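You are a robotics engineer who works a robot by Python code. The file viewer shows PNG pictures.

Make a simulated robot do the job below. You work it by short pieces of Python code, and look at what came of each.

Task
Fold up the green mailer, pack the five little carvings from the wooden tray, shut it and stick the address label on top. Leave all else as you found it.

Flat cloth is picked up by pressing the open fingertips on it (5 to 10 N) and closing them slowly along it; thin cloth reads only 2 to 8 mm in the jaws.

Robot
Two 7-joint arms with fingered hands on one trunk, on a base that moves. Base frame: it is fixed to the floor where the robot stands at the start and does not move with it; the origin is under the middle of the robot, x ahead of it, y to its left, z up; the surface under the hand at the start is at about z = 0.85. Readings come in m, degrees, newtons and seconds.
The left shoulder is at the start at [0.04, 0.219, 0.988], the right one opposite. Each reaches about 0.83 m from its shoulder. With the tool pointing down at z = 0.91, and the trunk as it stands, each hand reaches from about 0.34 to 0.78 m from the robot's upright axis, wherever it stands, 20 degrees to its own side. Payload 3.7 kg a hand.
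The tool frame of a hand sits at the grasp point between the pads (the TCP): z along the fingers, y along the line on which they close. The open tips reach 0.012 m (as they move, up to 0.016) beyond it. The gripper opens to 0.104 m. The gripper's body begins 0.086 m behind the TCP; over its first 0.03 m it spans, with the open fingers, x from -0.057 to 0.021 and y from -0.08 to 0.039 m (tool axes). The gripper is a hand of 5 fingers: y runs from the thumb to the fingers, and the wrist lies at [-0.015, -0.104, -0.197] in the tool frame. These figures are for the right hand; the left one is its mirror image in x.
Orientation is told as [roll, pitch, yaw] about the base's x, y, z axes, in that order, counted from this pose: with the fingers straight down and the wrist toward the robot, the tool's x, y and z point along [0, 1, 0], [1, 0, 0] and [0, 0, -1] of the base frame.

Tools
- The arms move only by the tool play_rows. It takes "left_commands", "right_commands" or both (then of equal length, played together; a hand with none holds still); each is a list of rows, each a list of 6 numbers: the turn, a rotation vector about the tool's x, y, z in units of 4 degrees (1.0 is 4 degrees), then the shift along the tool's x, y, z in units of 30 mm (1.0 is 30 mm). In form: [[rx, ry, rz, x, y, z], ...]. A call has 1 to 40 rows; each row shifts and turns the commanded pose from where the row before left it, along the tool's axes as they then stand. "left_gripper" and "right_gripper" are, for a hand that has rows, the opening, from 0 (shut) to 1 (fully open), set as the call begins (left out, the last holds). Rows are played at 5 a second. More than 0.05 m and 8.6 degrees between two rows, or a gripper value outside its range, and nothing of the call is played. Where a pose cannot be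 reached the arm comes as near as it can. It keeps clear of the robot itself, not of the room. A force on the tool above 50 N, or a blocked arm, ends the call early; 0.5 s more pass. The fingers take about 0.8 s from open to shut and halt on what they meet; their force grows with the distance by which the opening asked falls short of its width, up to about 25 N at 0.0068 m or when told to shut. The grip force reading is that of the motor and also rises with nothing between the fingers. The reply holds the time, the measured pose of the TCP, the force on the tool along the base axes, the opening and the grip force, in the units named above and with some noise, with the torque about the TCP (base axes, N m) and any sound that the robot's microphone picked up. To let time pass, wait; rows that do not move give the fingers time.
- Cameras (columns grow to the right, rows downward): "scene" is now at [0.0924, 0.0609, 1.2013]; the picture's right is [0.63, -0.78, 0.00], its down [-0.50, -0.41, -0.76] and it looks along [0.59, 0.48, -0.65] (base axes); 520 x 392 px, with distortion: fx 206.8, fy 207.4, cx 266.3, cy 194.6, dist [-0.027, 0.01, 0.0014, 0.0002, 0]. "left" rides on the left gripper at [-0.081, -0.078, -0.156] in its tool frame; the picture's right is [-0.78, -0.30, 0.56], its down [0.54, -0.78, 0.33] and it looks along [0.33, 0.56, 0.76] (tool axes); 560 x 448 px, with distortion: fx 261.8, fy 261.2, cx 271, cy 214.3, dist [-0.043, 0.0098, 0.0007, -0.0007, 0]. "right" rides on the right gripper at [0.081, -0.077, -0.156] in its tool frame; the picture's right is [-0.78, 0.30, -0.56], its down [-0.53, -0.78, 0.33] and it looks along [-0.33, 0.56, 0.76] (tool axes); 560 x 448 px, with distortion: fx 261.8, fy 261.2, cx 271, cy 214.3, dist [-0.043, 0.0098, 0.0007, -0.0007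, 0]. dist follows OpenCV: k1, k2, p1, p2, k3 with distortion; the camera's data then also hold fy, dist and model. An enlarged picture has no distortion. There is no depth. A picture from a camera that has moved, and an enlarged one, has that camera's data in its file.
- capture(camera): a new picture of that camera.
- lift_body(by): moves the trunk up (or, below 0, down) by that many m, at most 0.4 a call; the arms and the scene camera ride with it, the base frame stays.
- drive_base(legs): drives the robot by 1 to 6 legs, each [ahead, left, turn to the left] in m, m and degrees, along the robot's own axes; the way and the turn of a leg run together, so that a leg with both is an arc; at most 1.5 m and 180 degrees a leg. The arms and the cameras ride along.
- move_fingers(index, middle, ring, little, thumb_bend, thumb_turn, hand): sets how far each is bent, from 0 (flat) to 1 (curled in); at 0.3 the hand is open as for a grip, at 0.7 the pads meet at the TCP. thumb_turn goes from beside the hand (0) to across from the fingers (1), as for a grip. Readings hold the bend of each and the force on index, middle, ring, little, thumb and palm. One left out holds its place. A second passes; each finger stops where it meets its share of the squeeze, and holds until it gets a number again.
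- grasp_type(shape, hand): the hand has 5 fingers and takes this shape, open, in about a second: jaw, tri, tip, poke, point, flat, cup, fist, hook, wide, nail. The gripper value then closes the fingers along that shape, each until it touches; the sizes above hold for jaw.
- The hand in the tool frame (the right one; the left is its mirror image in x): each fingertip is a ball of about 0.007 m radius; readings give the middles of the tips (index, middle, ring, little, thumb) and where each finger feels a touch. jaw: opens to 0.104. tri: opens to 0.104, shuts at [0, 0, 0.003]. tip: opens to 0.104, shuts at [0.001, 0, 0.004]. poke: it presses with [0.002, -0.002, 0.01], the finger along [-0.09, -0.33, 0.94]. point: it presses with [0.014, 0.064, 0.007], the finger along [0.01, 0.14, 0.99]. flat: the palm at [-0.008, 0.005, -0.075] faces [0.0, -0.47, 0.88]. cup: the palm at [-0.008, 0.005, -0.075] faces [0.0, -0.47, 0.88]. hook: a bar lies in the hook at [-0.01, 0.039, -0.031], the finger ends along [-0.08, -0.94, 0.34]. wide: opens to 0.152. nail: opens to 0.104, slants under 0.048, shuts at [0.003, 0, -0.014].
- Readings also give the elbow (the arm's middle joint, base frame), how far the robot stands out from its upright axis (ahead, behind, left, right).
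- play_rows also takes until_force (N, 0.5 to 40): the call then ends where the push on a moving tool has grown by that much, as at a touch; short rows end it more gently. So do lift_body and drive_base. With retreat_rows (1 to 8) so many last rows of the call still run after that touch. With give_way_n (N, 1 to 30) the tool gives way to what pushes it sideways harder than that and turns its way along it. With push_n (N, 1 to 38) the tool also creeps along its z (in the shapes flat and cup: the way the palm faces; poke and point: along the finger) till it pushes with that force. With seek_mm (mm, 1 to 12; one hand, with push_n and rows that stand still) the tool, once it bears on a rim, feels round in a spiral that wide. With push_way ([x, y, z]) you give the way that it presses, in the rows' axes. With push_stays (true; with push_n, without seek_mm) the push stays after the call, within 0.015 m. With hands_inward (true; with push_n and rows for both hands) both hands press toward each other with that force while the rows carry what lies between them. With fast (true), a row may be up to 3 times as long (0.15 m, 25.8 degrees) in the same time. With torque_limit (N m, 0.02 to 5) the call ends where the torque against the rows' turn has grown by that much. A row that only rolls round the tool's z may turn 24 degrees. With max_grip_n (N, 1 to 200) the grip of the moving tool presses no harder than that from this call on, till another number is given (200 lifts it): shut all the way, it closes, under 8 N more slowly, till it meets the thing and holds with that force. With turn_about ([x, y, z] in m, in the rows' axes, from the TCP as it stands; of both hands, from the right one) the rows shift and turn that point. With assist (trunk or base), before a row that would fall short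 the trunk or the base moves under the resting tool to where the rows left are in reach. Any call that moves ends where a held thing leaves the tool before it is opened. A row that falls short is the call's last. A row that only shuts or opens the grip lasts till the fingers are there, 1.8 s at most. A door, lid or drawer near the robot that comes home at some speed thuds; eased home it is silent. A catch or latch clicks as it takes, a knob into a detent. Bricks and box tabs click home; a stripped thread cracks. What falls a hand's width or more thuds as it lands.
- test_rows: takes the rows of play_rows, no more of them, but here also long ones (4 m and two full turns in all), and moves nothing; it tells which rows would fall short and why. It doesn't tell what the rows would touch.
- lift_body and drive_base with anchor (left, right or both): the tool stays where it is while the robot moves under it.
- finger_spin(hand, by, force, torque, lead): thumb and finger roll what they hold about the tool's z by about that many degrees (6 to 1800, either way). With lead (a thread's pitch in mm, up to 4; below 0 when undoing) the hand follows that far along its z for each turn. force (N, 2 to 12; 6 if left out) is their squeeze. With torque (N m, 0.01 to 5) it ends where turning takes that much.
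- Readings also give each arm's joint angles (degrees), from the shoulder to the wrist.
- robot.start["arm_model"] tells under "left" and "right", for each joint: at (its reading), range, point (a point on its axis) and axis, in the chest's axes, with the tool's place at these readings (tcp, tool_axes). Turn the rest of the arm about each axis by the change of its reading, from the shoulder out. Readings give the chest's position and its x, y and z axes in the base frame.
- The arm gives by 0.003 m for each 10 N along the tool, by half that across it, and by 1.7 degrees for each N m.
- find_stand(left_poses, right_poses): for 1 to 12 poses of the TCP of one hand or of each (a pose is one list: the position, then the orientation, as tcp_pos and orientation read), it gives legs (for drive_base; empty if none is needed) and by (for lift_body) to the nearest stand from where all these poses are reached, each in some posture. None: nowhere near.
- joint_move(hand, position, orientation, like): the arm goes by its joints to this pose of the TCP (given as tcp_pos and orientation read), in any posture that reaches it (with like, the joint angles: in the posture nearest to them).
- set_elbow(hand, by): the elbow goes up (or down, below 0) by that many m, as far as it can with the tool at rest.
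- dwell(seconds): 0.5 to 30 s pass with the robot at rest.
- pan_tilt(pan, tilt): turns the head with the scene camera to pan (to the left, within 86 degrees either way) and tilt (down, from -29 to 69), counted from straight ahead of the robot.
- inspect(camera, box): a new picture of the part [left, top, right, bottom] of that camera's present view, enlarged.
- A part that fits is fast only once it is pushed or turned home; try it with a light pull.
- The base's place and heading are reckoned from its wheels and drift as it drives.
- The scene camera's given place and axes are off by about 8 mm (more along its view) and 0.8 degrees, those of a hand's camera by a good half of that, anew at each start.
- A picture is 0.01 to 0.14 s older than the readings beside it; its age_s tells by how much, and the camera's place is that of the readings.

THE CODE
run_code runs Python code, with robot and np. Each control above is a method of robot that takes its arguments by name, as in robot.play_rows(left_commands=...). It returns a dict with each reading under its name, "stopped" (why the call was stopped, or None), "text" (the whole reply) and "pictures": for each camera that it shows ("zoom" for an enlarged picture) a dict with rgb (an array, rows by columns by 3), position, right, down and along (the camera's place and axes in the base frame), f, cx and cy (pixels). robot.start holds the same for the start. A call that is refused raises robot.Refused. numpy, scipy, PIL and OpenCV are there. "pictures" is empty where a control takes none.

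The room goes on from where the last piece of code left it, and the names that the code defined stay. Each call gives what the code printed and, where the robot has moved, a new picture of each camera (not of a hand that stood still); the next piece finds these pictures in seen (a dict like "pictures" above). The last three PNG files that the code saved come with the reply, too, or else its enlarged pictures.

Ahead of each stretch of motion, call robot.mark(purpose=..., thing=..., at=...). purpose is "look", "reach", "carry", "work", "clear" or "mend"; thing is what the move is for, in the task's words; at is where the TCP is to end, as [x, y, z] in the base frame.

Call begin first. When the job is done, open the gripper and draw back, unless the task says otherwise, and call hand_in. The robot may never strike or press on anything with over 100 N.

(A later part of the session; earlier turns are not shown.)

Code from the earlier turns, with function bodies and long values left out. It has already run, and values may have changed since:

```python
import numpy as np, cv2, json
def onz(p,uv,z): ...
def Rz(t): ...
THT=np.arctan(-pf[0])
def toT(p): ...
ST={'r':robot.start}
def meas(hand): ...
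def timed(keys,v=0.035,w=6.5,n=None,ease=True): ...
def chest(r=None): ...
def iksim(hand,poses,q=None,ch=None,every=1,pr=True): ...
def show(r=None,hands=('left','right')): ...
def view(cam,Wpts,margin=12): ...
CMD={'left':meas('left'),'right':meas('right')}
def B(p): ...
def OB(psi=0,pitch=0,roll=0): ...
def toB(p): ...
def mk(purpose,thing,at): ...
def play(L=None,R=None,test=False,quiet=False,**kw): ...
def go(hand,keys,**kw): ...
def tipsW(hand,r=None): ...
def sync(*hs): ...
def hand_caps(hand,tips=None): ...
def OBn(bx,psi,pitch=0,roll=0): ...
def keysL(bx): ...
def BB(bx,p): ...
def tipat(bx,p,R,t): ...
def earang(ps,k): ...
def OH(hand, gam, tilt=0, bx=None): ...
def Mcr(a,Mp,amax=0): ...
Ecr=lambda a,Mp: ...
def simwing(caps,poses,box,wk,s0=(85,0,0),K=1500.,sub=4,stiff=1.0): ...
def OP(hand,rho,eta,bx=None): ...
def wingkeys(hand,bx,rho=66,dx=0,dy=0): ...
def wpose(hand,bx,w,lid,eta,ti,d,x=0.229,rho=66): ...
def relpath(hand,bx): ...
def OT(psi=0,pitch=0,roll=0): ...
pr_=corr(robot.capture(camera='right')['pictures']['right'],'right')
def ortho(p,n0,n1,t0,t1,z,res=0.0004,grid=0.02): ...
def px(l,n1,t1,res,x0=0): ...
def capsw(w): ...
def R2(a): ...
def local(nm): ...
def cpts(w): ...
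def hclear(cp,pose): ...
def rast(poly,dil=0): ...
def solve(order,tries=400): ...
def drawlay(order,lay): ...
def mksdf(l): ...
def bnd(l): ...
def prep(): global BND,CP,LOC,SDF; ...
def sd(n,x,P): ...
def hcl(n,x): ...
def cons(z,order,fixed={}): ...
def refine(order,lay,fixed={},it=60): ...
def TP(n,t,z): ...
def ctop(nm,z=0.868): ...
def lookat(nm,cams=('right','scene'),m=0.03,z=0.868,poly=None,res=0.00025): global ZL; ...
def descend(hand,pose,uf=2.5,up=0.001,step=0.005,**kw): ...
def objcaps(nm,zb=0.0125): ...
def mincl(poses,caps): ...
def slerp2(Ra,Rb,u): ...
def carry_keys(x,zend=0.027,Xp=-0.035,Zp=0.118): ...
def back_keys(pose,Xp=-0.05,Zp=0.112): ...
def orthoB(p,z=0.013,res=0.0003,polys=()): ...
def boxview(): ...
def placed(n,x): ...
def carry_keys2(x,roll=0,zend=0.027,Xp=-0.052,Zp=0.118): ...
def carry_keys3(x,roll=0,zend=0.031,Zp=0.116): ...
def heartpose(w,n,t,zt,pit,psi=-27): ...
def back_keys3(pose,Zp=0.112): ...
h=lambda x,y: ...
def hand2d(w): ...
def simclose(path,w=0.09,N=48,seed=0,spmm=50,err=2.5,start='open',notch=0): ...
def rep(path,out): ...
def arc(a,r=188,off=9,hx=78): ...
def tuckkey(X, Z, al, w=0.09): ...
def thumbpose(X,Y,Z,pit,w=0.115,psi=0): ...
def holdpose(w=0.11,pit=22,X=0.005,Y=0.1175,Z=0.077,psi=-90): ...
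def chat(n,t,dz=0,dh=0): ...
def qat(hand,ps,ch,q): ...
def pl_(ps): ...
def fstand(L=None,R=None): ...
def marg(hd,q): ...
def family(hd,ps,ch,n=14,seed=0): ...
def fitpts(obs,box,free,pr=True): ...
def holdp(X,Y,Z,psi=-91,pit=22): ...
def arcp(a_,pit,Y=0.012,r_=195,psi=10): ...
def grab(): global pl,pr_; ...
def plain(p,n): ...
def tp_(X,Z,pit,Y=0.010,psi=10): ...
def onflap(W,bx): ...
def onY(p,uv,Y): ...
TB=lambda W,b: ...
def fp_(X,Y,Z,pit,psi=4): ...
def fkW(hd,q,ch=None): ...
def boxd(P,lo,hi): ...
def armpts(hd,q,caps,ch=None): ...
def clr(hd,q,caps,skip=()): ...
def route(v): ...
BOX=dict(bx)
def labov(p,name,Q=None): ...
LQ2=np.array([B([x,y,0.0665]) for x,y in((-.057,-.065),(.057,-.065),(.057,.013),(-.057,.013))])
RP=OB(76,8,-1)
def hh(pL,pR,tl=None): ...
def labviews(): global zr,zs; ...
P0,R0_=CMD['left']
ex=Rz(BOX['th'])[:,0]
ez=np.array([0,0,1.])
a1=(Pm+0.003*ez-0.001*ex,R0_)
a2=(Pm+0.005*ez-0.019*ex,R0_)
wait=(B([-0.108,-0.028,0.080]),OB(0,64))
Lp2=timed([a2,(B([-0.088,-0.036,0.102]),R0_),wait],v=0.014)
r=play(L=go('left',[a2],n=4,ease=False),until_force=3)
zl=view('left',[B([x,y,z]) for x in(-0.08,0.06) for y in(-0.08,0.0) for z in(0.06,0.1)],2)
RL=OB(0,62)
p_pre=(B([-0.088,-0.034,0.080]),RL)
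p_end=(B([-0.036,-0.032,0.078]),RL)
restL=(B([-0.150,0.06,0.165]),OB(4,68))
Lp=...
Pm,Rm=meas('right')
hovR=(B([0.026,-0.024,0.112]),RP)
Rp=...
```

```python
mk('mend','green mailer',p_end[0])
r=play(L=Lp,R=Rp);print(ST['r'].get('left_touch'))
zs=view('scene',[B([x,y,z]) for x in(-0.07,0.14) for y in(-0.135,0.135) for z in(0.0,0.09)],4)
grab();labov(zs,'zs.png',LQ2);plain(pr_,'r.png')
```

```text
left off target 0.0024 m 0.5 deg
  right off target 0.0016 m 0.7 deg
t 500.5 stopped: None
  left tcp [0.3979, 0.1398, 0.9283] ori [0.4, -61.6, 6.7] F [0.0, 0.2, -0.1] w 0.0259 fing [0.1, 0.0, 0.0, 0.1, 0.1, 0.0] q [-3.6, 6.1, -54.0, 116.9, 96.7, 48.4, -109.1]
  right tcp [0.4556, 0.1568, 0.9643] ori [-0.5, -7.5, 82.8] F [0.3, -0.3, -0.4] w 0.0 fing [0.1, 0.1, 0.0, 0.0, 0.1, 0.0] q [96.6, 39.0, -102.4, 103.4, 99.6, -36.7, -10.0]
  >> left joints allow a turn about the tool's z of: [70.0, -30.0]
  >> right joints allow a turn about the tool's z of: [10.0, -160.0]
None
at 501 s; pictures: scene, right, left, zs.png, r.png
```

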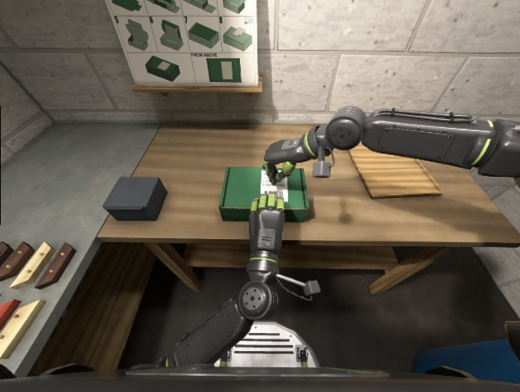

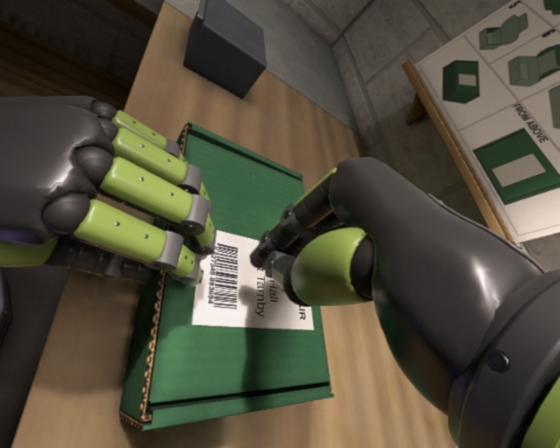

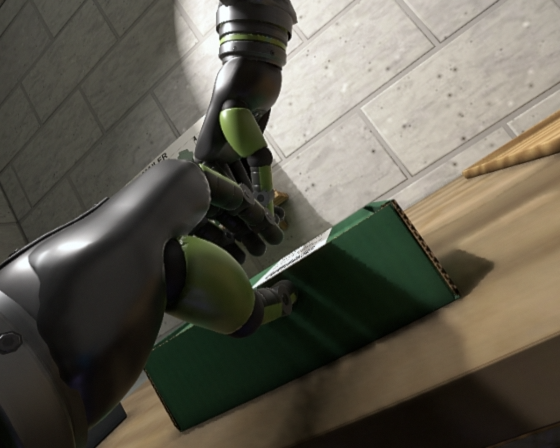

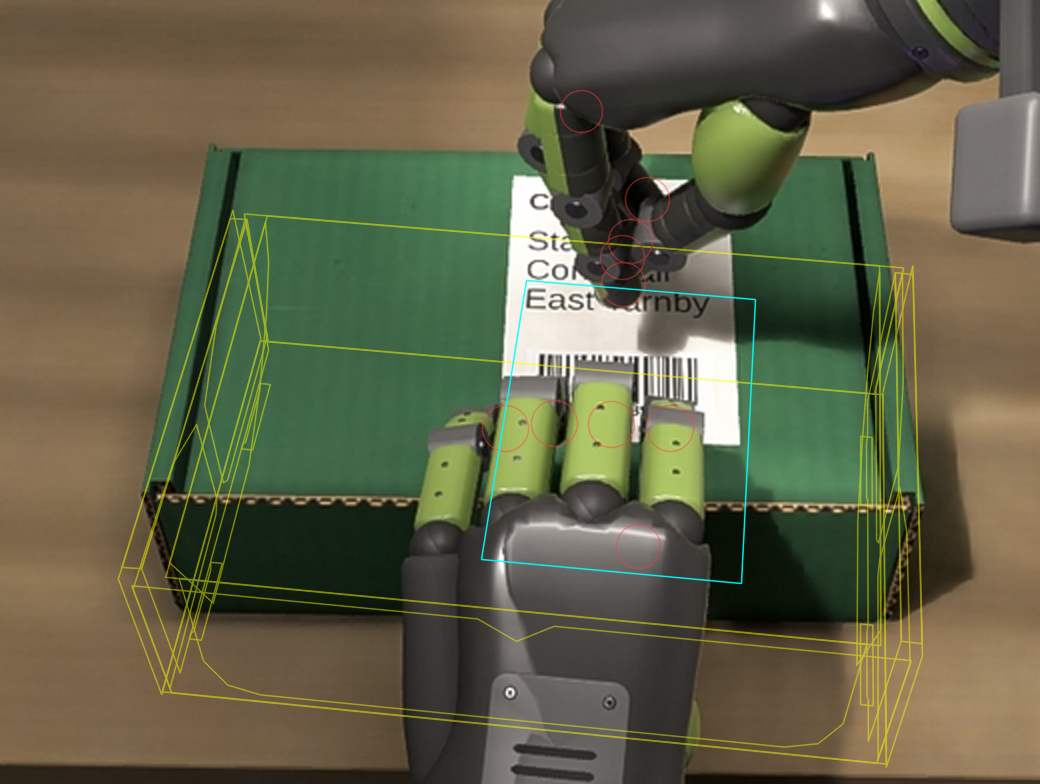

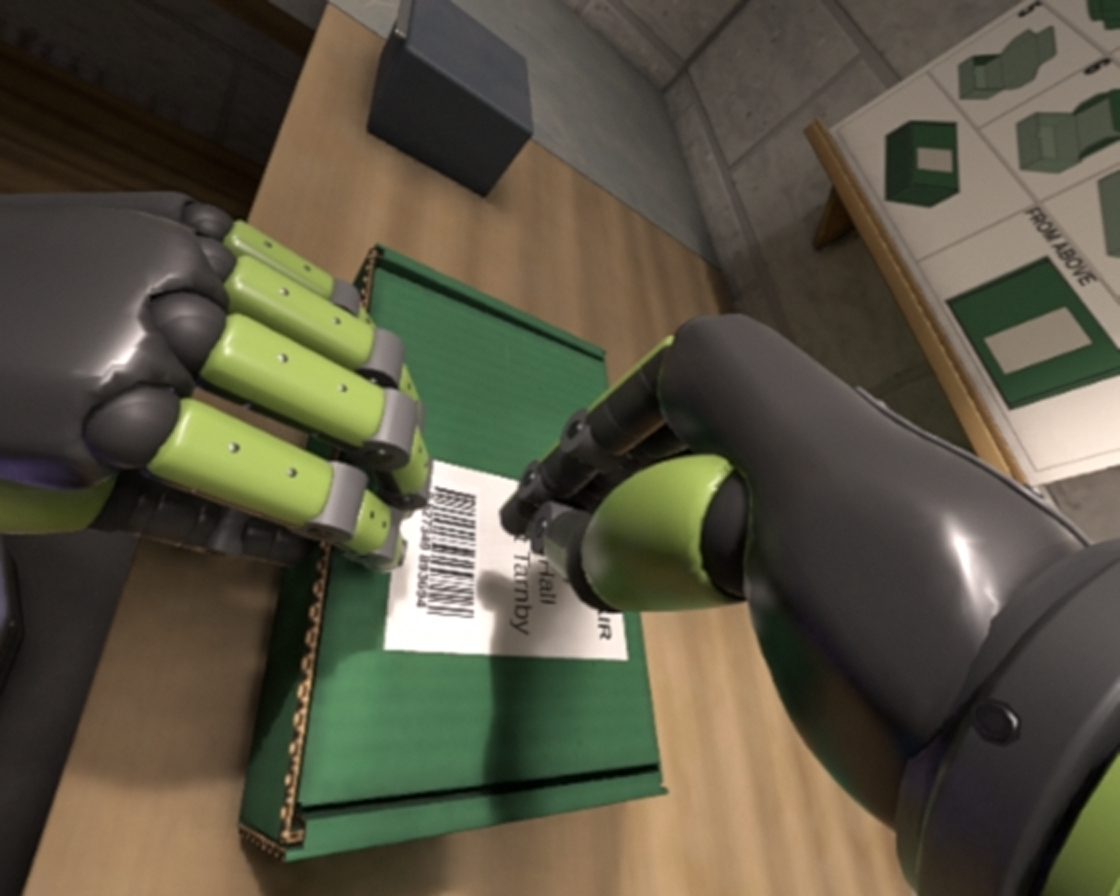

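```python
cor={'BL':(209,146),'BR':(874,154),'FL':(142,494),'FR':(924,505)}
Q={k:toB(onz(zs,h(*uv),BOX['C'][2]+0.0705)[0]) for k,uv in cor.items()};print({k:np.round(v,4) for k,v in Q.items()})
c=np.mean(list(Q.values()),0);d=(Q['BL']+Q['FL']-Q['BR']-Q['FR']);dth=-np.arctan2(d[0],d[1]);print(c,np.degrees(dth))
BOX['C']=B([c[0],c[1],0]);BOX['th']=BOX['th']+dth;print(toT(BOX['C']),np.degrees(BOX['th']-THT))
LQ2=np.array([B([x,y,0.0665]) for x,y in((-.057,-.068),(.063,-.068),(.063,.010),(-.057,.010))])
labov(zs,'zs.png',LQ2);labov(pr_,'r.png',LQ2)
print(toB(CMD['left'][0]),toB(CMD['right'][0]))
RP=CMD['right'][1]
Pc,Rc=CMD['left']
restL=(B([-0.165,0.075,0.170]),OB(2,66))
Lp=timed([CMD['left'],(Pc-0.03*Rz(BOX['th'])[:,0]+[0,0,0.012],Rc),restL],v=0.028)
st=(B([-0.039,-0.002,0.0845]),RP)
Rp=timed([CMD['right'],(B([-0.030,-0.008,0.104]),RP),st],n=5)
Rp=[CMD['right']]*(len(Lp)-5)+Rp
tl=np.array(ST['r']['left_fingertips']);tl[:4,1]=0.045;tl[4,1]=-0.05
print(len(Lp),[hh(a,b,tl)[0] for a,b in zip(Lp,Rp)])
mincl(Lp,hand_caps('left',tl))
play(L=Lp,R=Rp,test=True);iksim('left',Lp,every=3)
zig=[(-0.039,-0.002),(-0.039,-0.060),(0.001,-0.060),(0.001,-0.002),(0.042,-0.002),(0.042,-0.060)]
Z=timed([(B([x,y,0.0845]),RP) for x,y in zig],v=0.0125,ease=False);print(len(Z))
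play(R=Rp[-5:]+Z,test=True)
```

```text
{'BL': array([0.1053, 0.1337, 0.0705]), 'BR': array([ 0.128 , -0.1047,  0.0705]), 'FL': array([-0.0476,  0.1189,  0.0705]), 'FR': array([-0.0252, -0.1192,  0.0705])}
[0.0401 0.0072 0.0705] 5.414516686677719
[0.4977 0.0788 0.8512] -0.7582621258004888
[-0.0795 -0.0318  0.078 ] [-0.017  -0.0297  0.112 ]
8 [np.float64(0.0293), np.float64(0.0503), np.float64(0.066), np.float64(0.0788), np.float64(0.0838), np.float64(0.0866), np.float64(0.0955), np.float64(0.1034)]
0:26
TEST 8 rows: left hand would fall short: row 5, 6, 7, 8 (row 5: the arm would meet the robot's body; short by 0.023 m and 2.0 degrees; the last pose is in reach with the trunk moved by 0.05 m; with assist the robot looks for a place from which the rows are in reach)
left fingertips at the last pose, as now bent (base frame): [[0.303, 0.224, 1.038], [0.298, 0.24, 1.038], [0.291, 0.255, 1.04], [0.277, 0.267, 1.047], [0.284, 0.225, 1.001]]
right fingertips at the last pose, as now bent (base frame): [[0.423, 0.18, 0.933], [0.441, 0.181, 0.933], [0.457, 0.18, 0.936], [0.476, 0.206, 0.952], [0.432, 0.182, 0.936]]
0 [  -5.    7.  -56.  119.   96.   50. -109.] err 0.000 elbow [-0.04  0.32  0.85]
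3 [ -11.   12.  -61.  132.   92.   55. -115.] err 0.000 elbow [-0.09  0.33  0.86]
6 [ -14.   19.  -59.  142.   91.   58. -118.] err 0.017 elbow [-0.11  0.37  0.87]
7 [ -14.   21.  -58.  142.   92.   59. -118.] err 0.031 elbow [-0.11  0.38  0.87]
21
TEST 26 rows: every row is in reach
right fingertips at the last pose, as now bent (base frame): [[0.515, 0.141, 0.933], [0.532, 0.141, 0.933], [0.548, 0.14, 0.936], [0.567, 0.166, 0.952], [0.523, 0.142, 0.936]]
at 501 s; pictures: scene, zs.png, r.png
```

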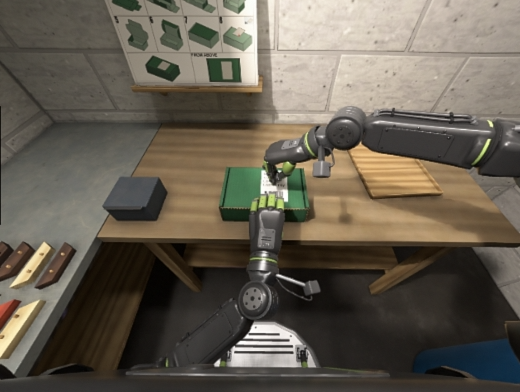

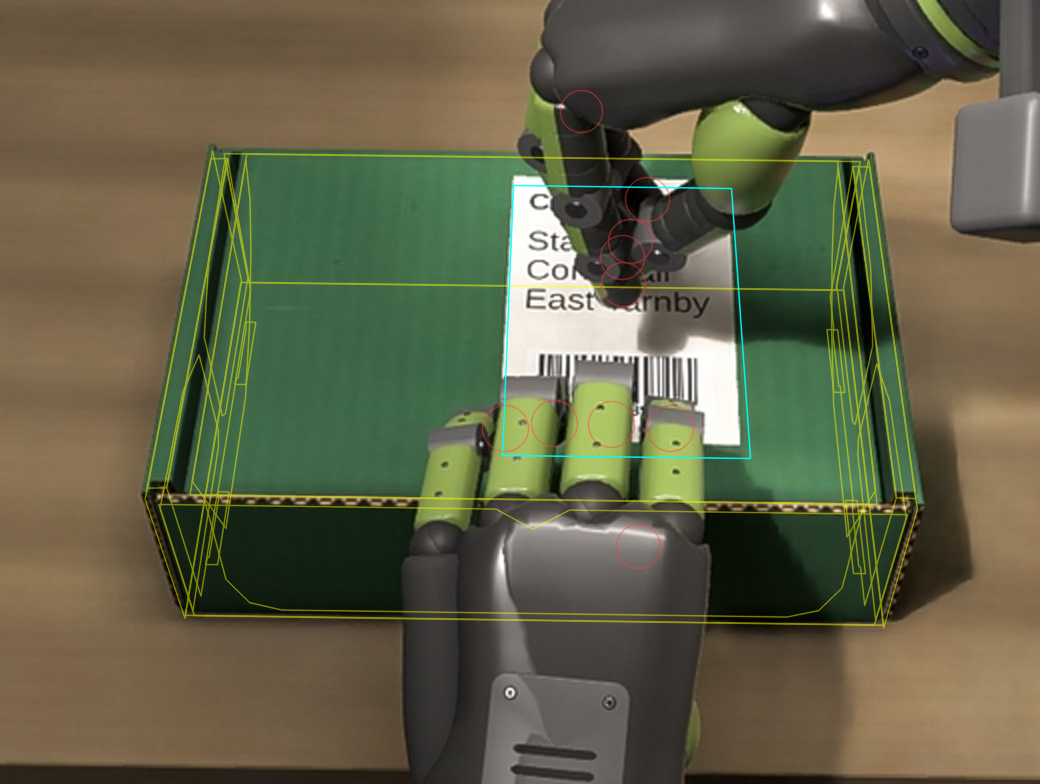

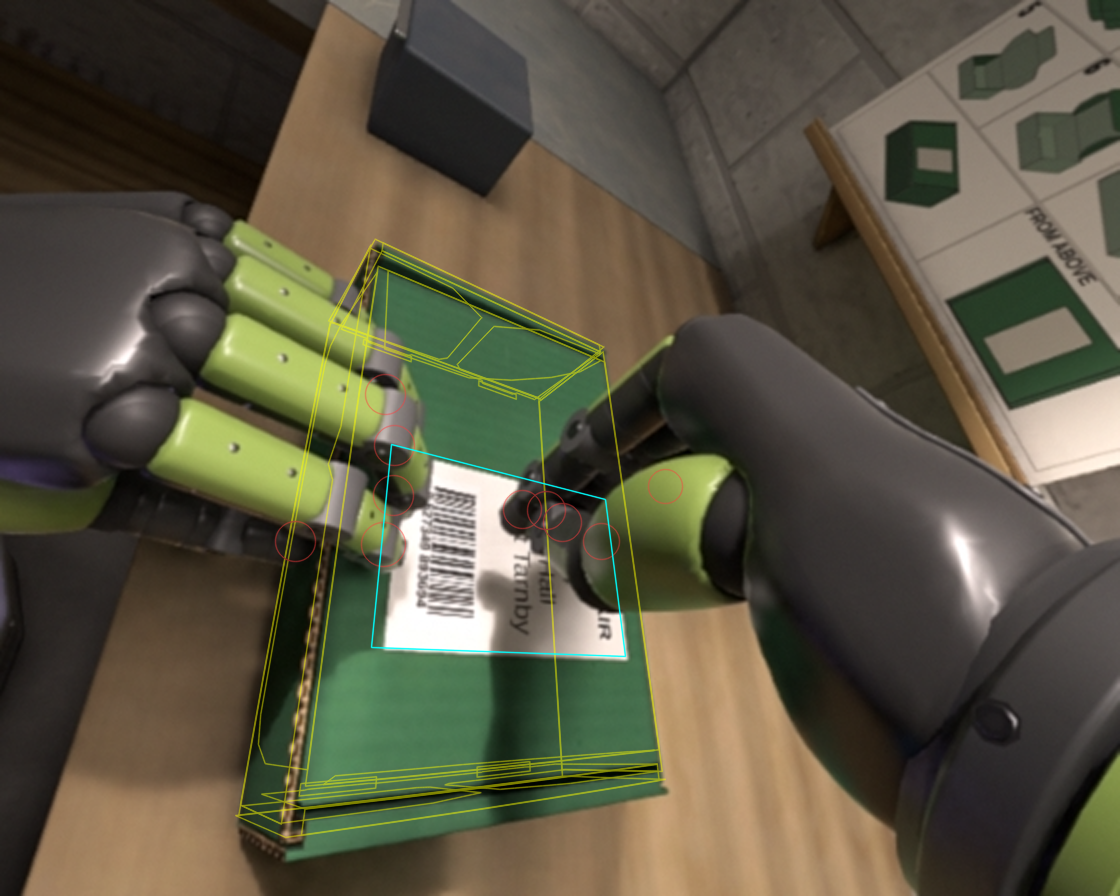

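```python
for rp,o in (([-0.135,0.17,0.165],OB(2,68)),([-0.14,0.15,0.16],OB(-4,70)),([-0.13,0.19,0.17],OB(0,66))):
    restL=(B(rp),o)
    Lp=timed([CMD['left'],(Pc-0.03*Rz(BOX['th'])[:,0]+[0,0,0.012],Rc),restL],v=0.03)
    t=play(L=Lp,test=True);q=iksim('left',Lp,every=20);mincl(Lp,hand_caps('left',tl));print(clr('left',q,hand_caps('left',tl)))
```

```text
TEST 11 rows: left hand would fall short: row 6, 7, 8 (row 6: the arm would meet the robot's body; short by 0.014 m and 1.0 degrees; the last pose is in reach with the trunk moved by 0.05 m; with assist the robot looks for a place from which the rows are in reach)
left fingertips at the last pose, as now bent (base frame): [[0.31, 0.323, 1.034], [0.306, 0.339, 1.034], [0.299, 0.354, 1.036], [0.285, 0.366, 1.042], [0.293, 0.325, 0.997]]
0 [  -5.    7.  -56.  119.   96.   50. -109.] err 0.000 elbow [-0.04  0.32  0.85]
10 [-15.  46. -42. 142. 101.  61. -98.] err 0.056 elbow [-0.12  0.5   0.94]
0:25
{'disp': 0.11690924705430175, 'table': 0.06302153757129977, 'counter': 0.037062472444415975, 'boats': 0.024325810498355235, 'box': 0.07237881772067101}
TEST 10 rows: left hand would fall short: row 7, 8, 10 (row 7: the arm would meet the robot's body; short by 0.011 m and 1.0 degrees; the last pose is in reach with the trunk moved by 0.05 m; with assist the robot looks for a place from which the rows are in reach)
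left fingertips at the last pose, as now bent (base frame): [[0.309, 0.301, 1.029], [0.307, 0.318, 1.03], [0.301, 0.333, 1.031], [0.288, 0.346, 1.037], [0.293, 0.305, 0.991]]
0 [  -5.    7.  -56.  119.   96.   50. -109.] err 0.000 elbow [-0.04  0.32  0.85]
9 [-14.  48. -45. 142.  96.  57. -91.] err 0.040 elbow [-0.12  0.51  0.95]
0:26
{'disp': 0.14156025427379576, 'table': 0.07081296996944925, 'counter': 0.041898903977214644, 'boats': 0.022554616945894918, 'box': 0.059731004278769574}
TEST 11 rows: left hand would fall short: row 5, 6, 7, 8 (row 5: the arm would meet the robot's body; short by 0.004 m and 0.0 degrees; the last pose is in reach with the trunk moved by 0.05 m; with assist the robot looks for a place from which the rows are in reach)
left fingertips at the last pose, as now bent (base frame): [[0.311, 0.343, 1.039], [0.308, 0.36, 1.039], [0.301, 0.374, 1.041], [0.288, 0.387, 1.047], [0.293, 0.345, 1.002]]
0 [  -5.    7.  -56.  119.   96.   50. -109.] err 0.000 elbow [-0.05  0.32  0.85]
10 [-13.  58. -40. 142. 108.  65. -92.] err 0.076 elbow [-0.11  0.55  0.99]
0:26
{'disp': 0.07507173351013505, 'table': 0.05873548049332101, 'counter': 0.07782799757245806, 'boats': 0.03823013768093292, 'box': 0.10265331908613591}
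at 501 s; pictures: scene
```

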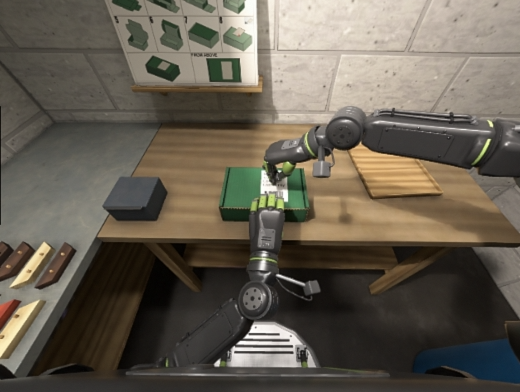

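```python
for rp,o in (([-0.125,0.13,0.16],OB(0,88)),([-0.135,0.10,0.155],OB(-3,86)),([-0.115,0.15,0.16],OB(0,86))):
    restL=(B(rp),o)
    Lp=timed([CMD['left'],(B([-0.108,-0.022,0.095]),OB(-4,66)),restL],v=0.03)
    t=play(L=Lp,test=True);q=iksim('left',Lp,every=3);mincl(Lp,hand_caps('left',tl));print(clr('left',q,hand_caps('left',tl)))
```

```text
TEST 9 rows: every row is in reach
left fingertips at the last pose, as now bent (base frame): [[0.323, 0.284, 1.032], [0.319, 0.301, 1.032], [0.312, 0.315, 1.032], [0.297, 0.327, 1.035], [0.319, 0.29, 0.991]]
0 [  -5.    8.  -55.  119.   94.   50. -107.] err 0.000 elbow [-0.05  0.32  0.85]
3 [ -9.  16. -57. 126.  76.  54. -95.] err 0.000 elbow [-0.08  0.36  0.86]
6 [-11.  29. -50. 130.  68.  56. -81.] err 0.000 elbow [-0.1   0.43  0.89]
8 [-12.  35. -45. 130.  66.  58. -73.] err 0.000 elbow [-0.1   0.45  0.9 ]
0:23 1:39
{'disp': 0.17322790668736215, 'table': 0.10205069742446227, 'counter': 0.03513020876823801, 'boats': 0.05943923323893516, 'box': 0.04040076666970177}
TEST 8 rows: every row is in reach
left fingertips at the last pose, as now bent (base frame): [[0.32, 0.253, 1.027], [0.317, 0.269, 1.027], [0.31, 0.284, 1.027], [0.296, 0.297, 1.03], [0.315, 0.258, 0.986]]
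0 [  -5.    8.  -55.  119.   94.   50. -107.] err 0.000 elbow [-0.04  0.32  0.85]
3 [ -9.  17. -58. 126.  76.  53. -95.] err 0.000 elbow [-0.08  0.36  0.86]
6 [-11.  31. -52. 130.  68.  56. -79.] err 0.000 elbow [-0.1   0.43  0.89]
7 [-11.  33. -50. 131.  67.  56. -76.] err 0.000 elbow [-0.1   0.44  0.9 ]
0:23 1:39
{'disp': 0.19807930149816672, 'table': 0.09695799175501624, 'counter': 0.04092928017056201, 'boats': 0.0698012420670639, 'box': 0.04584645328647595}
TEST 9 rows: every row is in reach
left fingertips at the last pose, as now bent (base frame): [[0.329, 0.306, 1.032], [0.325, 0.322, 1.032], [0.318, 0.337, 1.032], [0.303, 0.349, 1.035], [0.324, 0.311, 0.991]]
0 [  -5.    8.  -56.  119.   93.   50. -107.] err 0.000 elbow [-0.05  0.32  0.85]
3 [ -9.  17. -56. 127.  76.  53. -95.] err 0.000 elbow [-0.08  0.37  0.86]
6 [-11.  31. -47. 131.  72.  55. -80.] err 0.000 elbow [-0.1   0.44  0.89]
8 [-13.  38. -41. 132.  71.  56. -72.] err 0.000 elbow [-0.11  0.47  0.91]
0:24 1:40
{'disp': 0.15293834895864886, 'table': 0.10195335353998836, 'counter': 0.03005851598276467, 'boats': 0.04618455421859606, 'box': 0.041803222327697794}
at 501 s; pictures: scene
```

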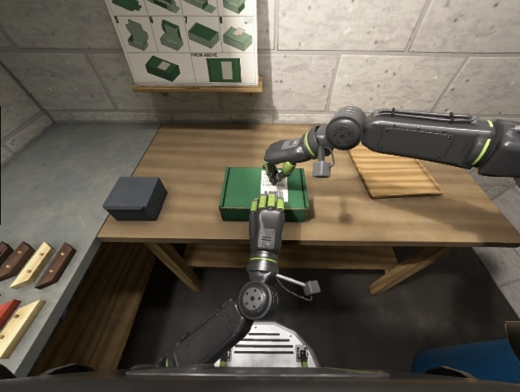

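```python
restL=(B([-0.150,0.055,0.155]),OB(0,86))
Lp=timed([CMD['left'],(B([-0.108,-0.024,0.095]),OB(-4,66)),restL],v=0.028)
st=(B([-0.035,-0.002,0.0845]),RP)
Rp=timed([CMD['right'],(B([-0.028,-0.010,0.104]),RP),st],n=5)
Rp=[CMD['right']]*(len(Lp)-5)+Rp
print([hh(a,b,tl)[0] for a,b in zip(Lp,Rp)])
t=play(L=Lp,R=Rp,test=True);q=iksim('left',Lp,every=9);print(clr('left',q,hand_caps('left',tl)))
assert 'every row is in reach' in t['text']
mk('reach','address label',st[0])
r=play(L=Lp,R=Rp,left_gripper=0.6);print(ST['r']['left_elbow'])
zig=[(-0.035,-0.002),(-0.035,-0.059),(0.005,-0.059),(0.005,-0.002),(0.045,-0.002),(0.045,-0.059)]
Z=timed([(B([x,y,0.0845]),RP) for x,y in zig],v=0.0115,ease=False)
dn=(RP.T@np.array([0,0,-1.])).tolist()
mk('work','address label',B([0.045,-0.059,0.080]))
r=play(R=[st]*3+Z+[Z[-1]],push_n=10,push_way=dn)
print(np.round(toB(tipsW('right')),4))
zs=view('scene',[B([x,y,z]) for x in(-0.10,0.10) for y in(-0.14,0.14) for z in(0.0,0.09)],4)
grab();labov(zs,'zs.png',LQ2);labov(pr_,'r.png',LQ2)
```

```text
[np.float64(0.0284), np.float64(0.0486), np.float64(0.0599), np.float64(0.0701), np.float64(0.0766), np.float64(0.0853), np.float64(0.0917)]
TEST 7 rows: every row is in reach
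left fingertips at the last pose, as now bent (base frame): [[0.315, 0.206, 1.026], [0.312, 0.222, 1.026], [0.304, 0.237, 1.027], [0.289, 0.249, 1.03], [0.31, 0.211, 0.986]]
right fingertips at the last pose, as now bent (base frame): [[0.427, 0.181, 0.932], [0.445, 0.182, 0.933], [0.461, 0.181, 0.936], [0.48, 0.207, 0.952], [0.436, 0.183, 0.936]]
0 [  -4.    8.  -55.  118.   94.   50. -107.] err 0.000 elbow [-0.04  0.32  0.85]
6 [-11.  23. -56. 127.  62.  58. -84.] err 0.000 elbow [-0.09  0.39  0.87]
{'disp': 0.24318418271753175, 'table': 0.09826584373090486, 'counter': 0.08221247586968791, 'boats': 0.12037741720081141, 'box': 0.05920538949024933}
  left off target 0.0007 m 0.3 deg
  right off target 0.0017 m 0.7 deg
t 502.7 stopped: None
  left tcp [0.3082, 0.2109, 1.0058] ori [2.6, -86.0, 9.9] F [0.4, 0.3, -0.7] w 0.0907 fing [0.0, 0.0, 0.0, 0.0, 0.0, 0.1] q [-7.2, 24.2, -59.8, 127.3, 64.5, 60.9, -86.5]
  right tcp [0.4333, 0.1814, 0.9363] ori [-0.5, -7.5, 82.8] F [-0.4, 0.5, 0.1] w 0.0 fing [0.0, 0.0, 0.0, 0.0, 0.1, 0.0] q [96.3, 34.7, -107.2, 105.3, 90.9, -31.1, -0.1]
  >> left joints allow a turn about the tool's z of: [50.0, -80.0]
  >> right joints allow a turn about the tool's z of: [0.0, -170.0]
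[-0.0789, 0.4067, 0.8724]
  right off target 0.0059 m 0.3 deg
t 508.3 stopped: None
  right tcp [0.523, 0.1444, 0.9308] ori [-1.1, -8.2, 82.7] F [0.6, 4.3, 9.7] w 0.0 fing [0.0, 0.0, 0.1, 0.1, 0.1, 0.0] q [86.1, 36.7, -94.2, 86.6, 107.3, -41.4, -30.1]
  >> right joints allow a turn about the tool's z of: [10.0, -100.0]
[[ 0.0395 -0.0537  0.0768]
 [ 0.0566 -0.0559  0.0778]
 [ 0.0723 -0.0616  0.0809]
 [ 0.0958 -0.0403  0.097 ]
 [ 0.0485 -0.054   0.0819]]
at 508 s; pictures: scene, right, left, zs.png, r.png
```

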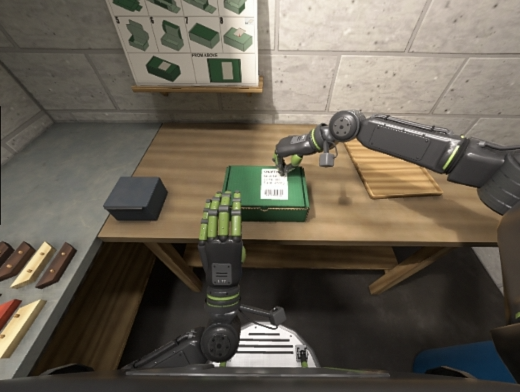

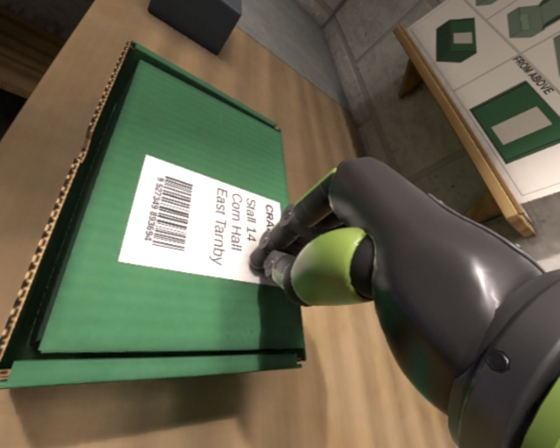

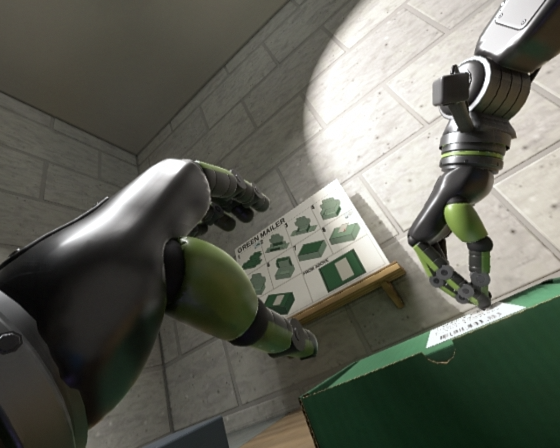

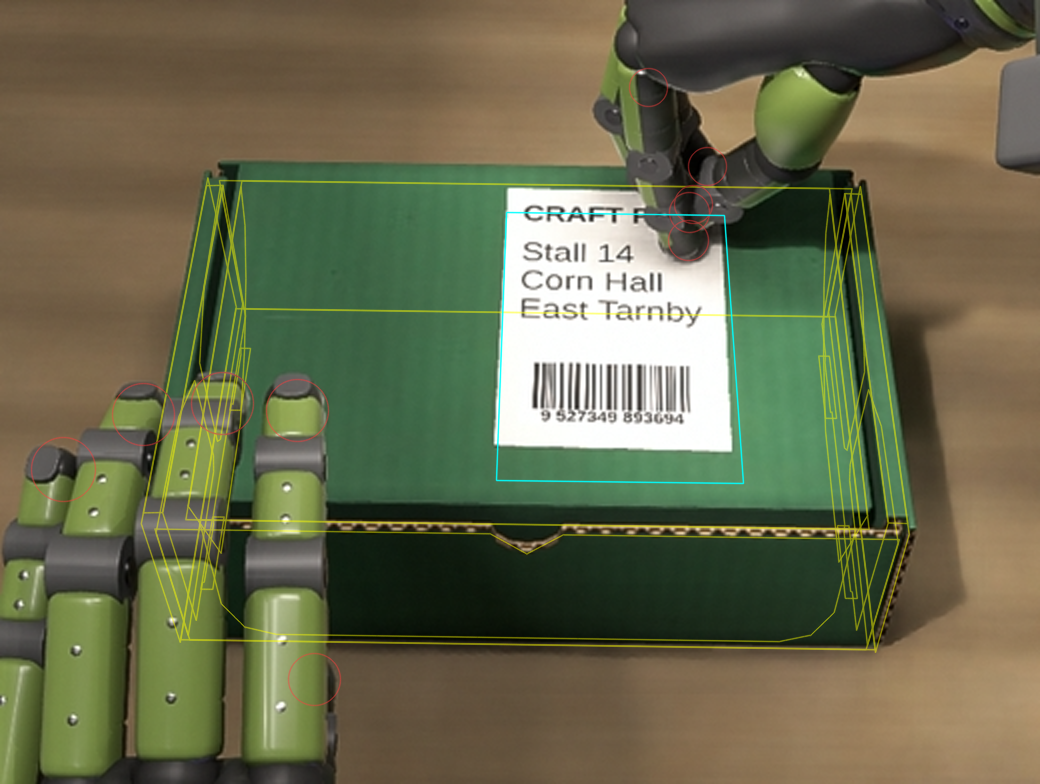

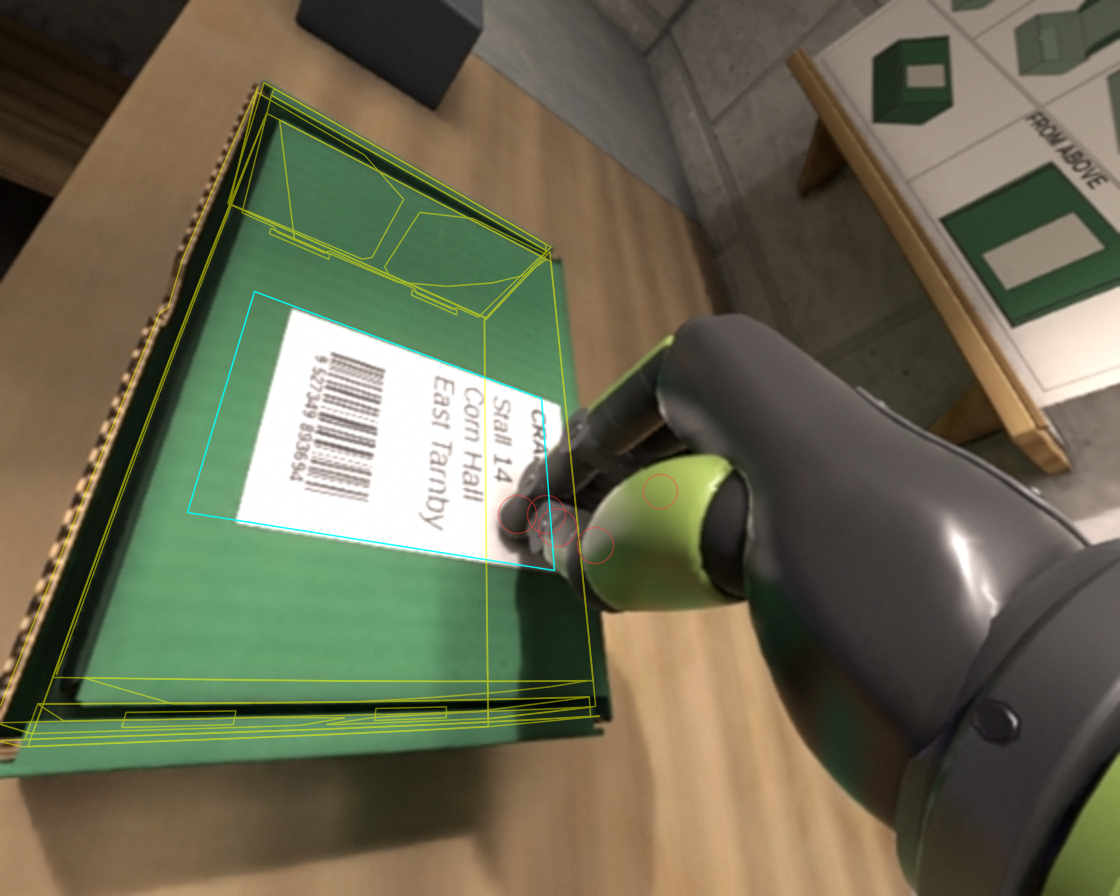

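```python
zl_=BOX['C'][2]+0.0665
for k,uv in {'labNL':(494,446),'labNR':(732,452),'labFL':(508,188),'lidBL':(219,162),'lidBR':(853,171),'lidFR':(868,508),'wallFR':(915,531),'wallBR':(866,182),'wallBL':(207,173)}.items():
    print(k,np.round(toB(onz(zs,h(*uv),zl_ if k[0]=='l' else zl_+0.004)[0]),4))
for k,uv in {'labNL':(293,309),'labNR':(237,521),'labFL':(559,403),'lidFR':(80,700),'lidBR':(609,719)}.items(): print(k,np.round(toB(onz(pr_,h(*uv),zl_)[0]),4))
zr=view('right',[B([x,y,z]) for x in(0.03,0.10) for y in(-0.13,-0.07) for z in(0.0,0.08)],6);plain(zr,'zr.png')
zr2=view('right',[B([x,y,z]) for x in(-0.09,-0.03) for y in(-0.125,0.0) for z in(0.05,0.075)],6);plain(zr2,'zr2.png')
print(ST['r']['right_force'])
```

```text
labNL [-0.0435  0.0111  0.0665]
labNR [-0.0446 -0.0653  0.0665]
labFL [0.0752 0.0098 0.0665]
lidBL [0.0869 0.1164 0.0665]
lidBR [ 0.0865 -0.1165  0.0665]
lidFR [-0.066  -0.1067  0.0665]
wallFR [-0.0773 -0.1194  0.0705]
wallBR [ 0.0765 -0.1197  0.0705]
wallBL [0.0768 0.1189 0.0705]
labNL [-0.0442  0.0084  0.0665]
labNR [-0.0453 -0.0682  0.0665]
labFL [0.0735 0.0112 0.0665]
lidFR [-0.0663 -0.1111  0.0665]
lidBR [ 0.0832 -0.1191  0.0665]
[0.6, 4.3, 9.7]
at 508 s; pictures: zr.png, zr2.png
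```

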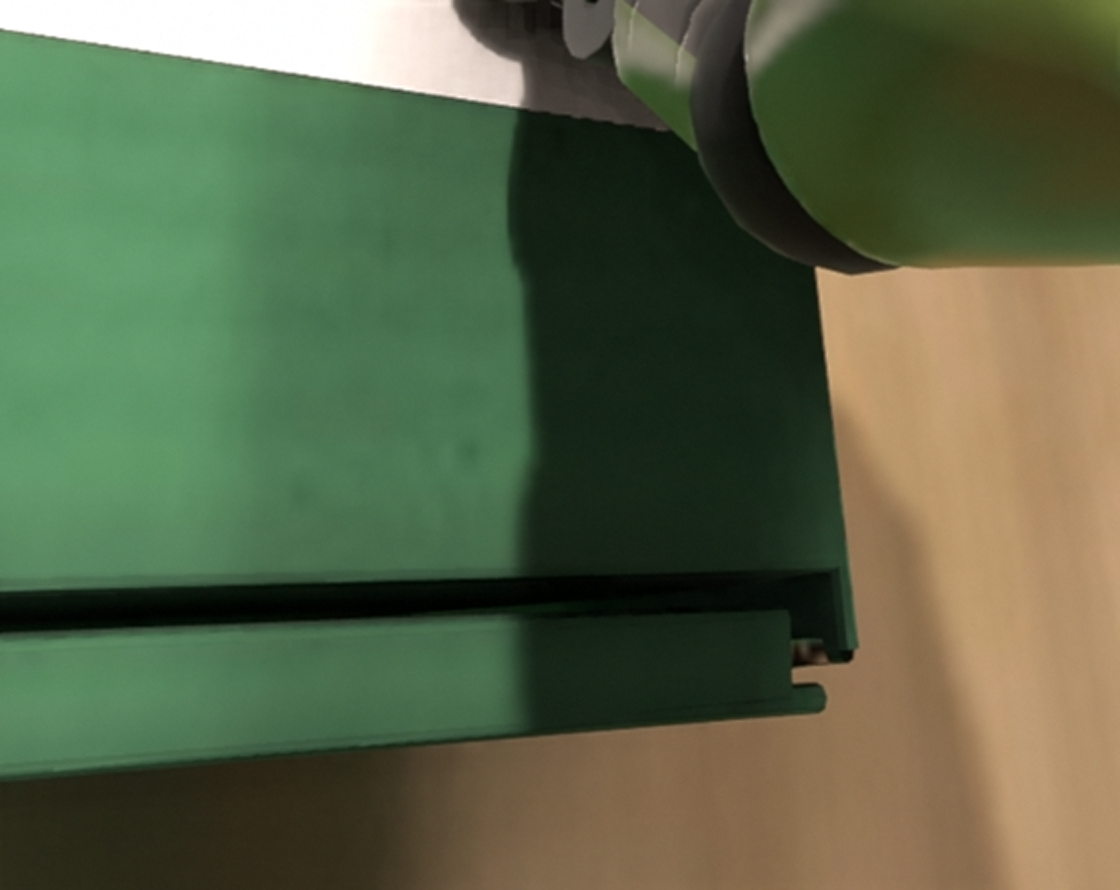

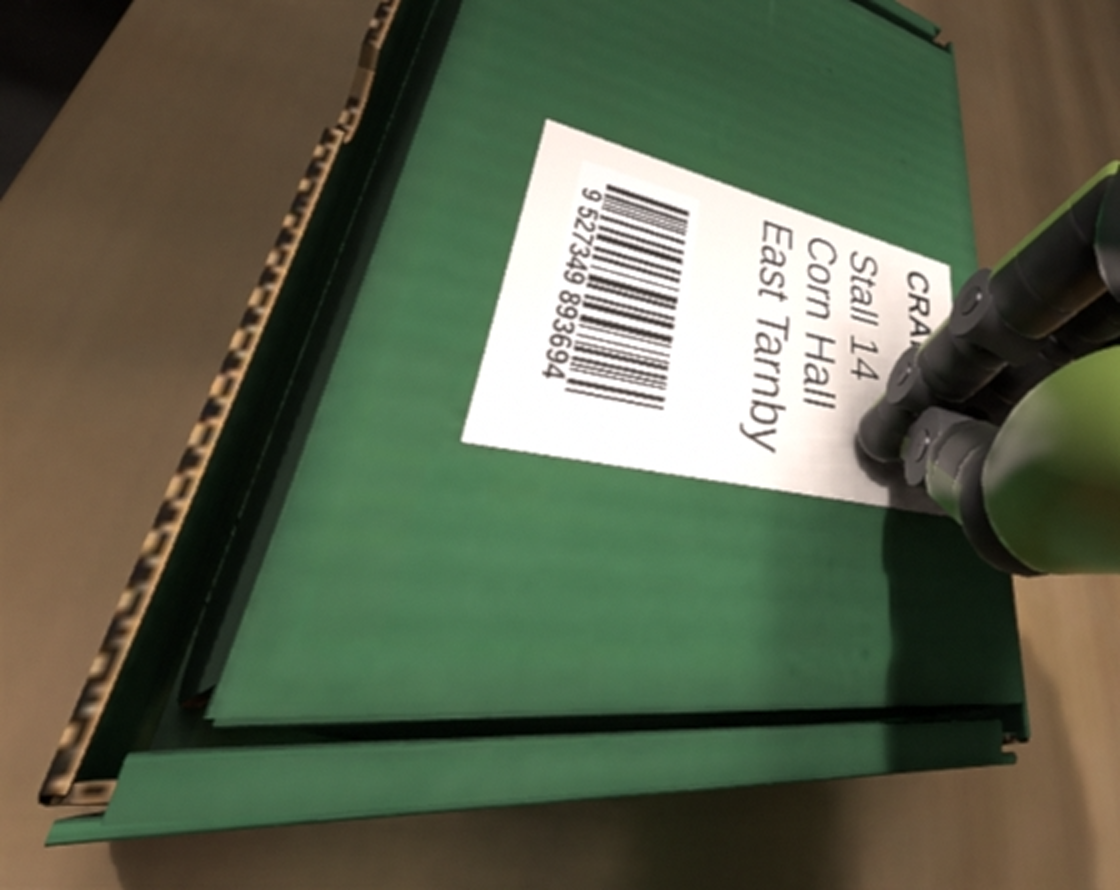

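```python
sync('right');P0,R0_=CMD['right'];ex=Rz(BOX['th'])[:,0];ey=Rz(BOX['th'])[:,1];print(toB(P0))
tg=(P0-0.0135*ex+0.003*ey,R0_)
mk('mend','green mailer',meas('right')[0]-0.0135*ex+0.003*ey)
dn=(R0_.T@np.array([0,0,-1.])).tolist()
r=play(R=go('right',[tg],n=4,ease=False)+[tg],push_n=10,push_way=dn)
print(np.round(toB(tipsW('right')),4))
zs=view('scene',[B([x,y,z]) for x in(-0.10,0.10) for y in(-0.14,0.14) for z in(0.0,0.09)],4)
grab();labov(zs,'zs.png',LQ2);plain(pr_,'r.png')
```

```text
[ 0.0449 -0.0583  0.0723]
  right off target 0.0081 m 0.3 deg
t 509.5 stopped: None
  right tcp [0.5129, 0.1433, 0.9308] ori [-1.2, -8.0, 82.6] F [3.9, 0.3, 9.2] w 0.0 fing [0.0, 0.0, 0.0, 0.0, 0.0, 0.0] q [86.6, 37.9, -95.1, 89.8, 105.1, -40.3, -27.0]
  >> right joints allow a turn about the tool's z of: [10.0, -140.0]
[[ 0.0294 -0.0526  0.0768]
 [ 0.0464 -0.0549  0.0778]
 [ 0.0622 -0.0605  0.0809]
 [ 0.0857 -0.0393  0.097 ]
 [ 0.0384 -0.0529  0.0819]]
at 510 s; pictures: scene, right, zs.png, r.png
```

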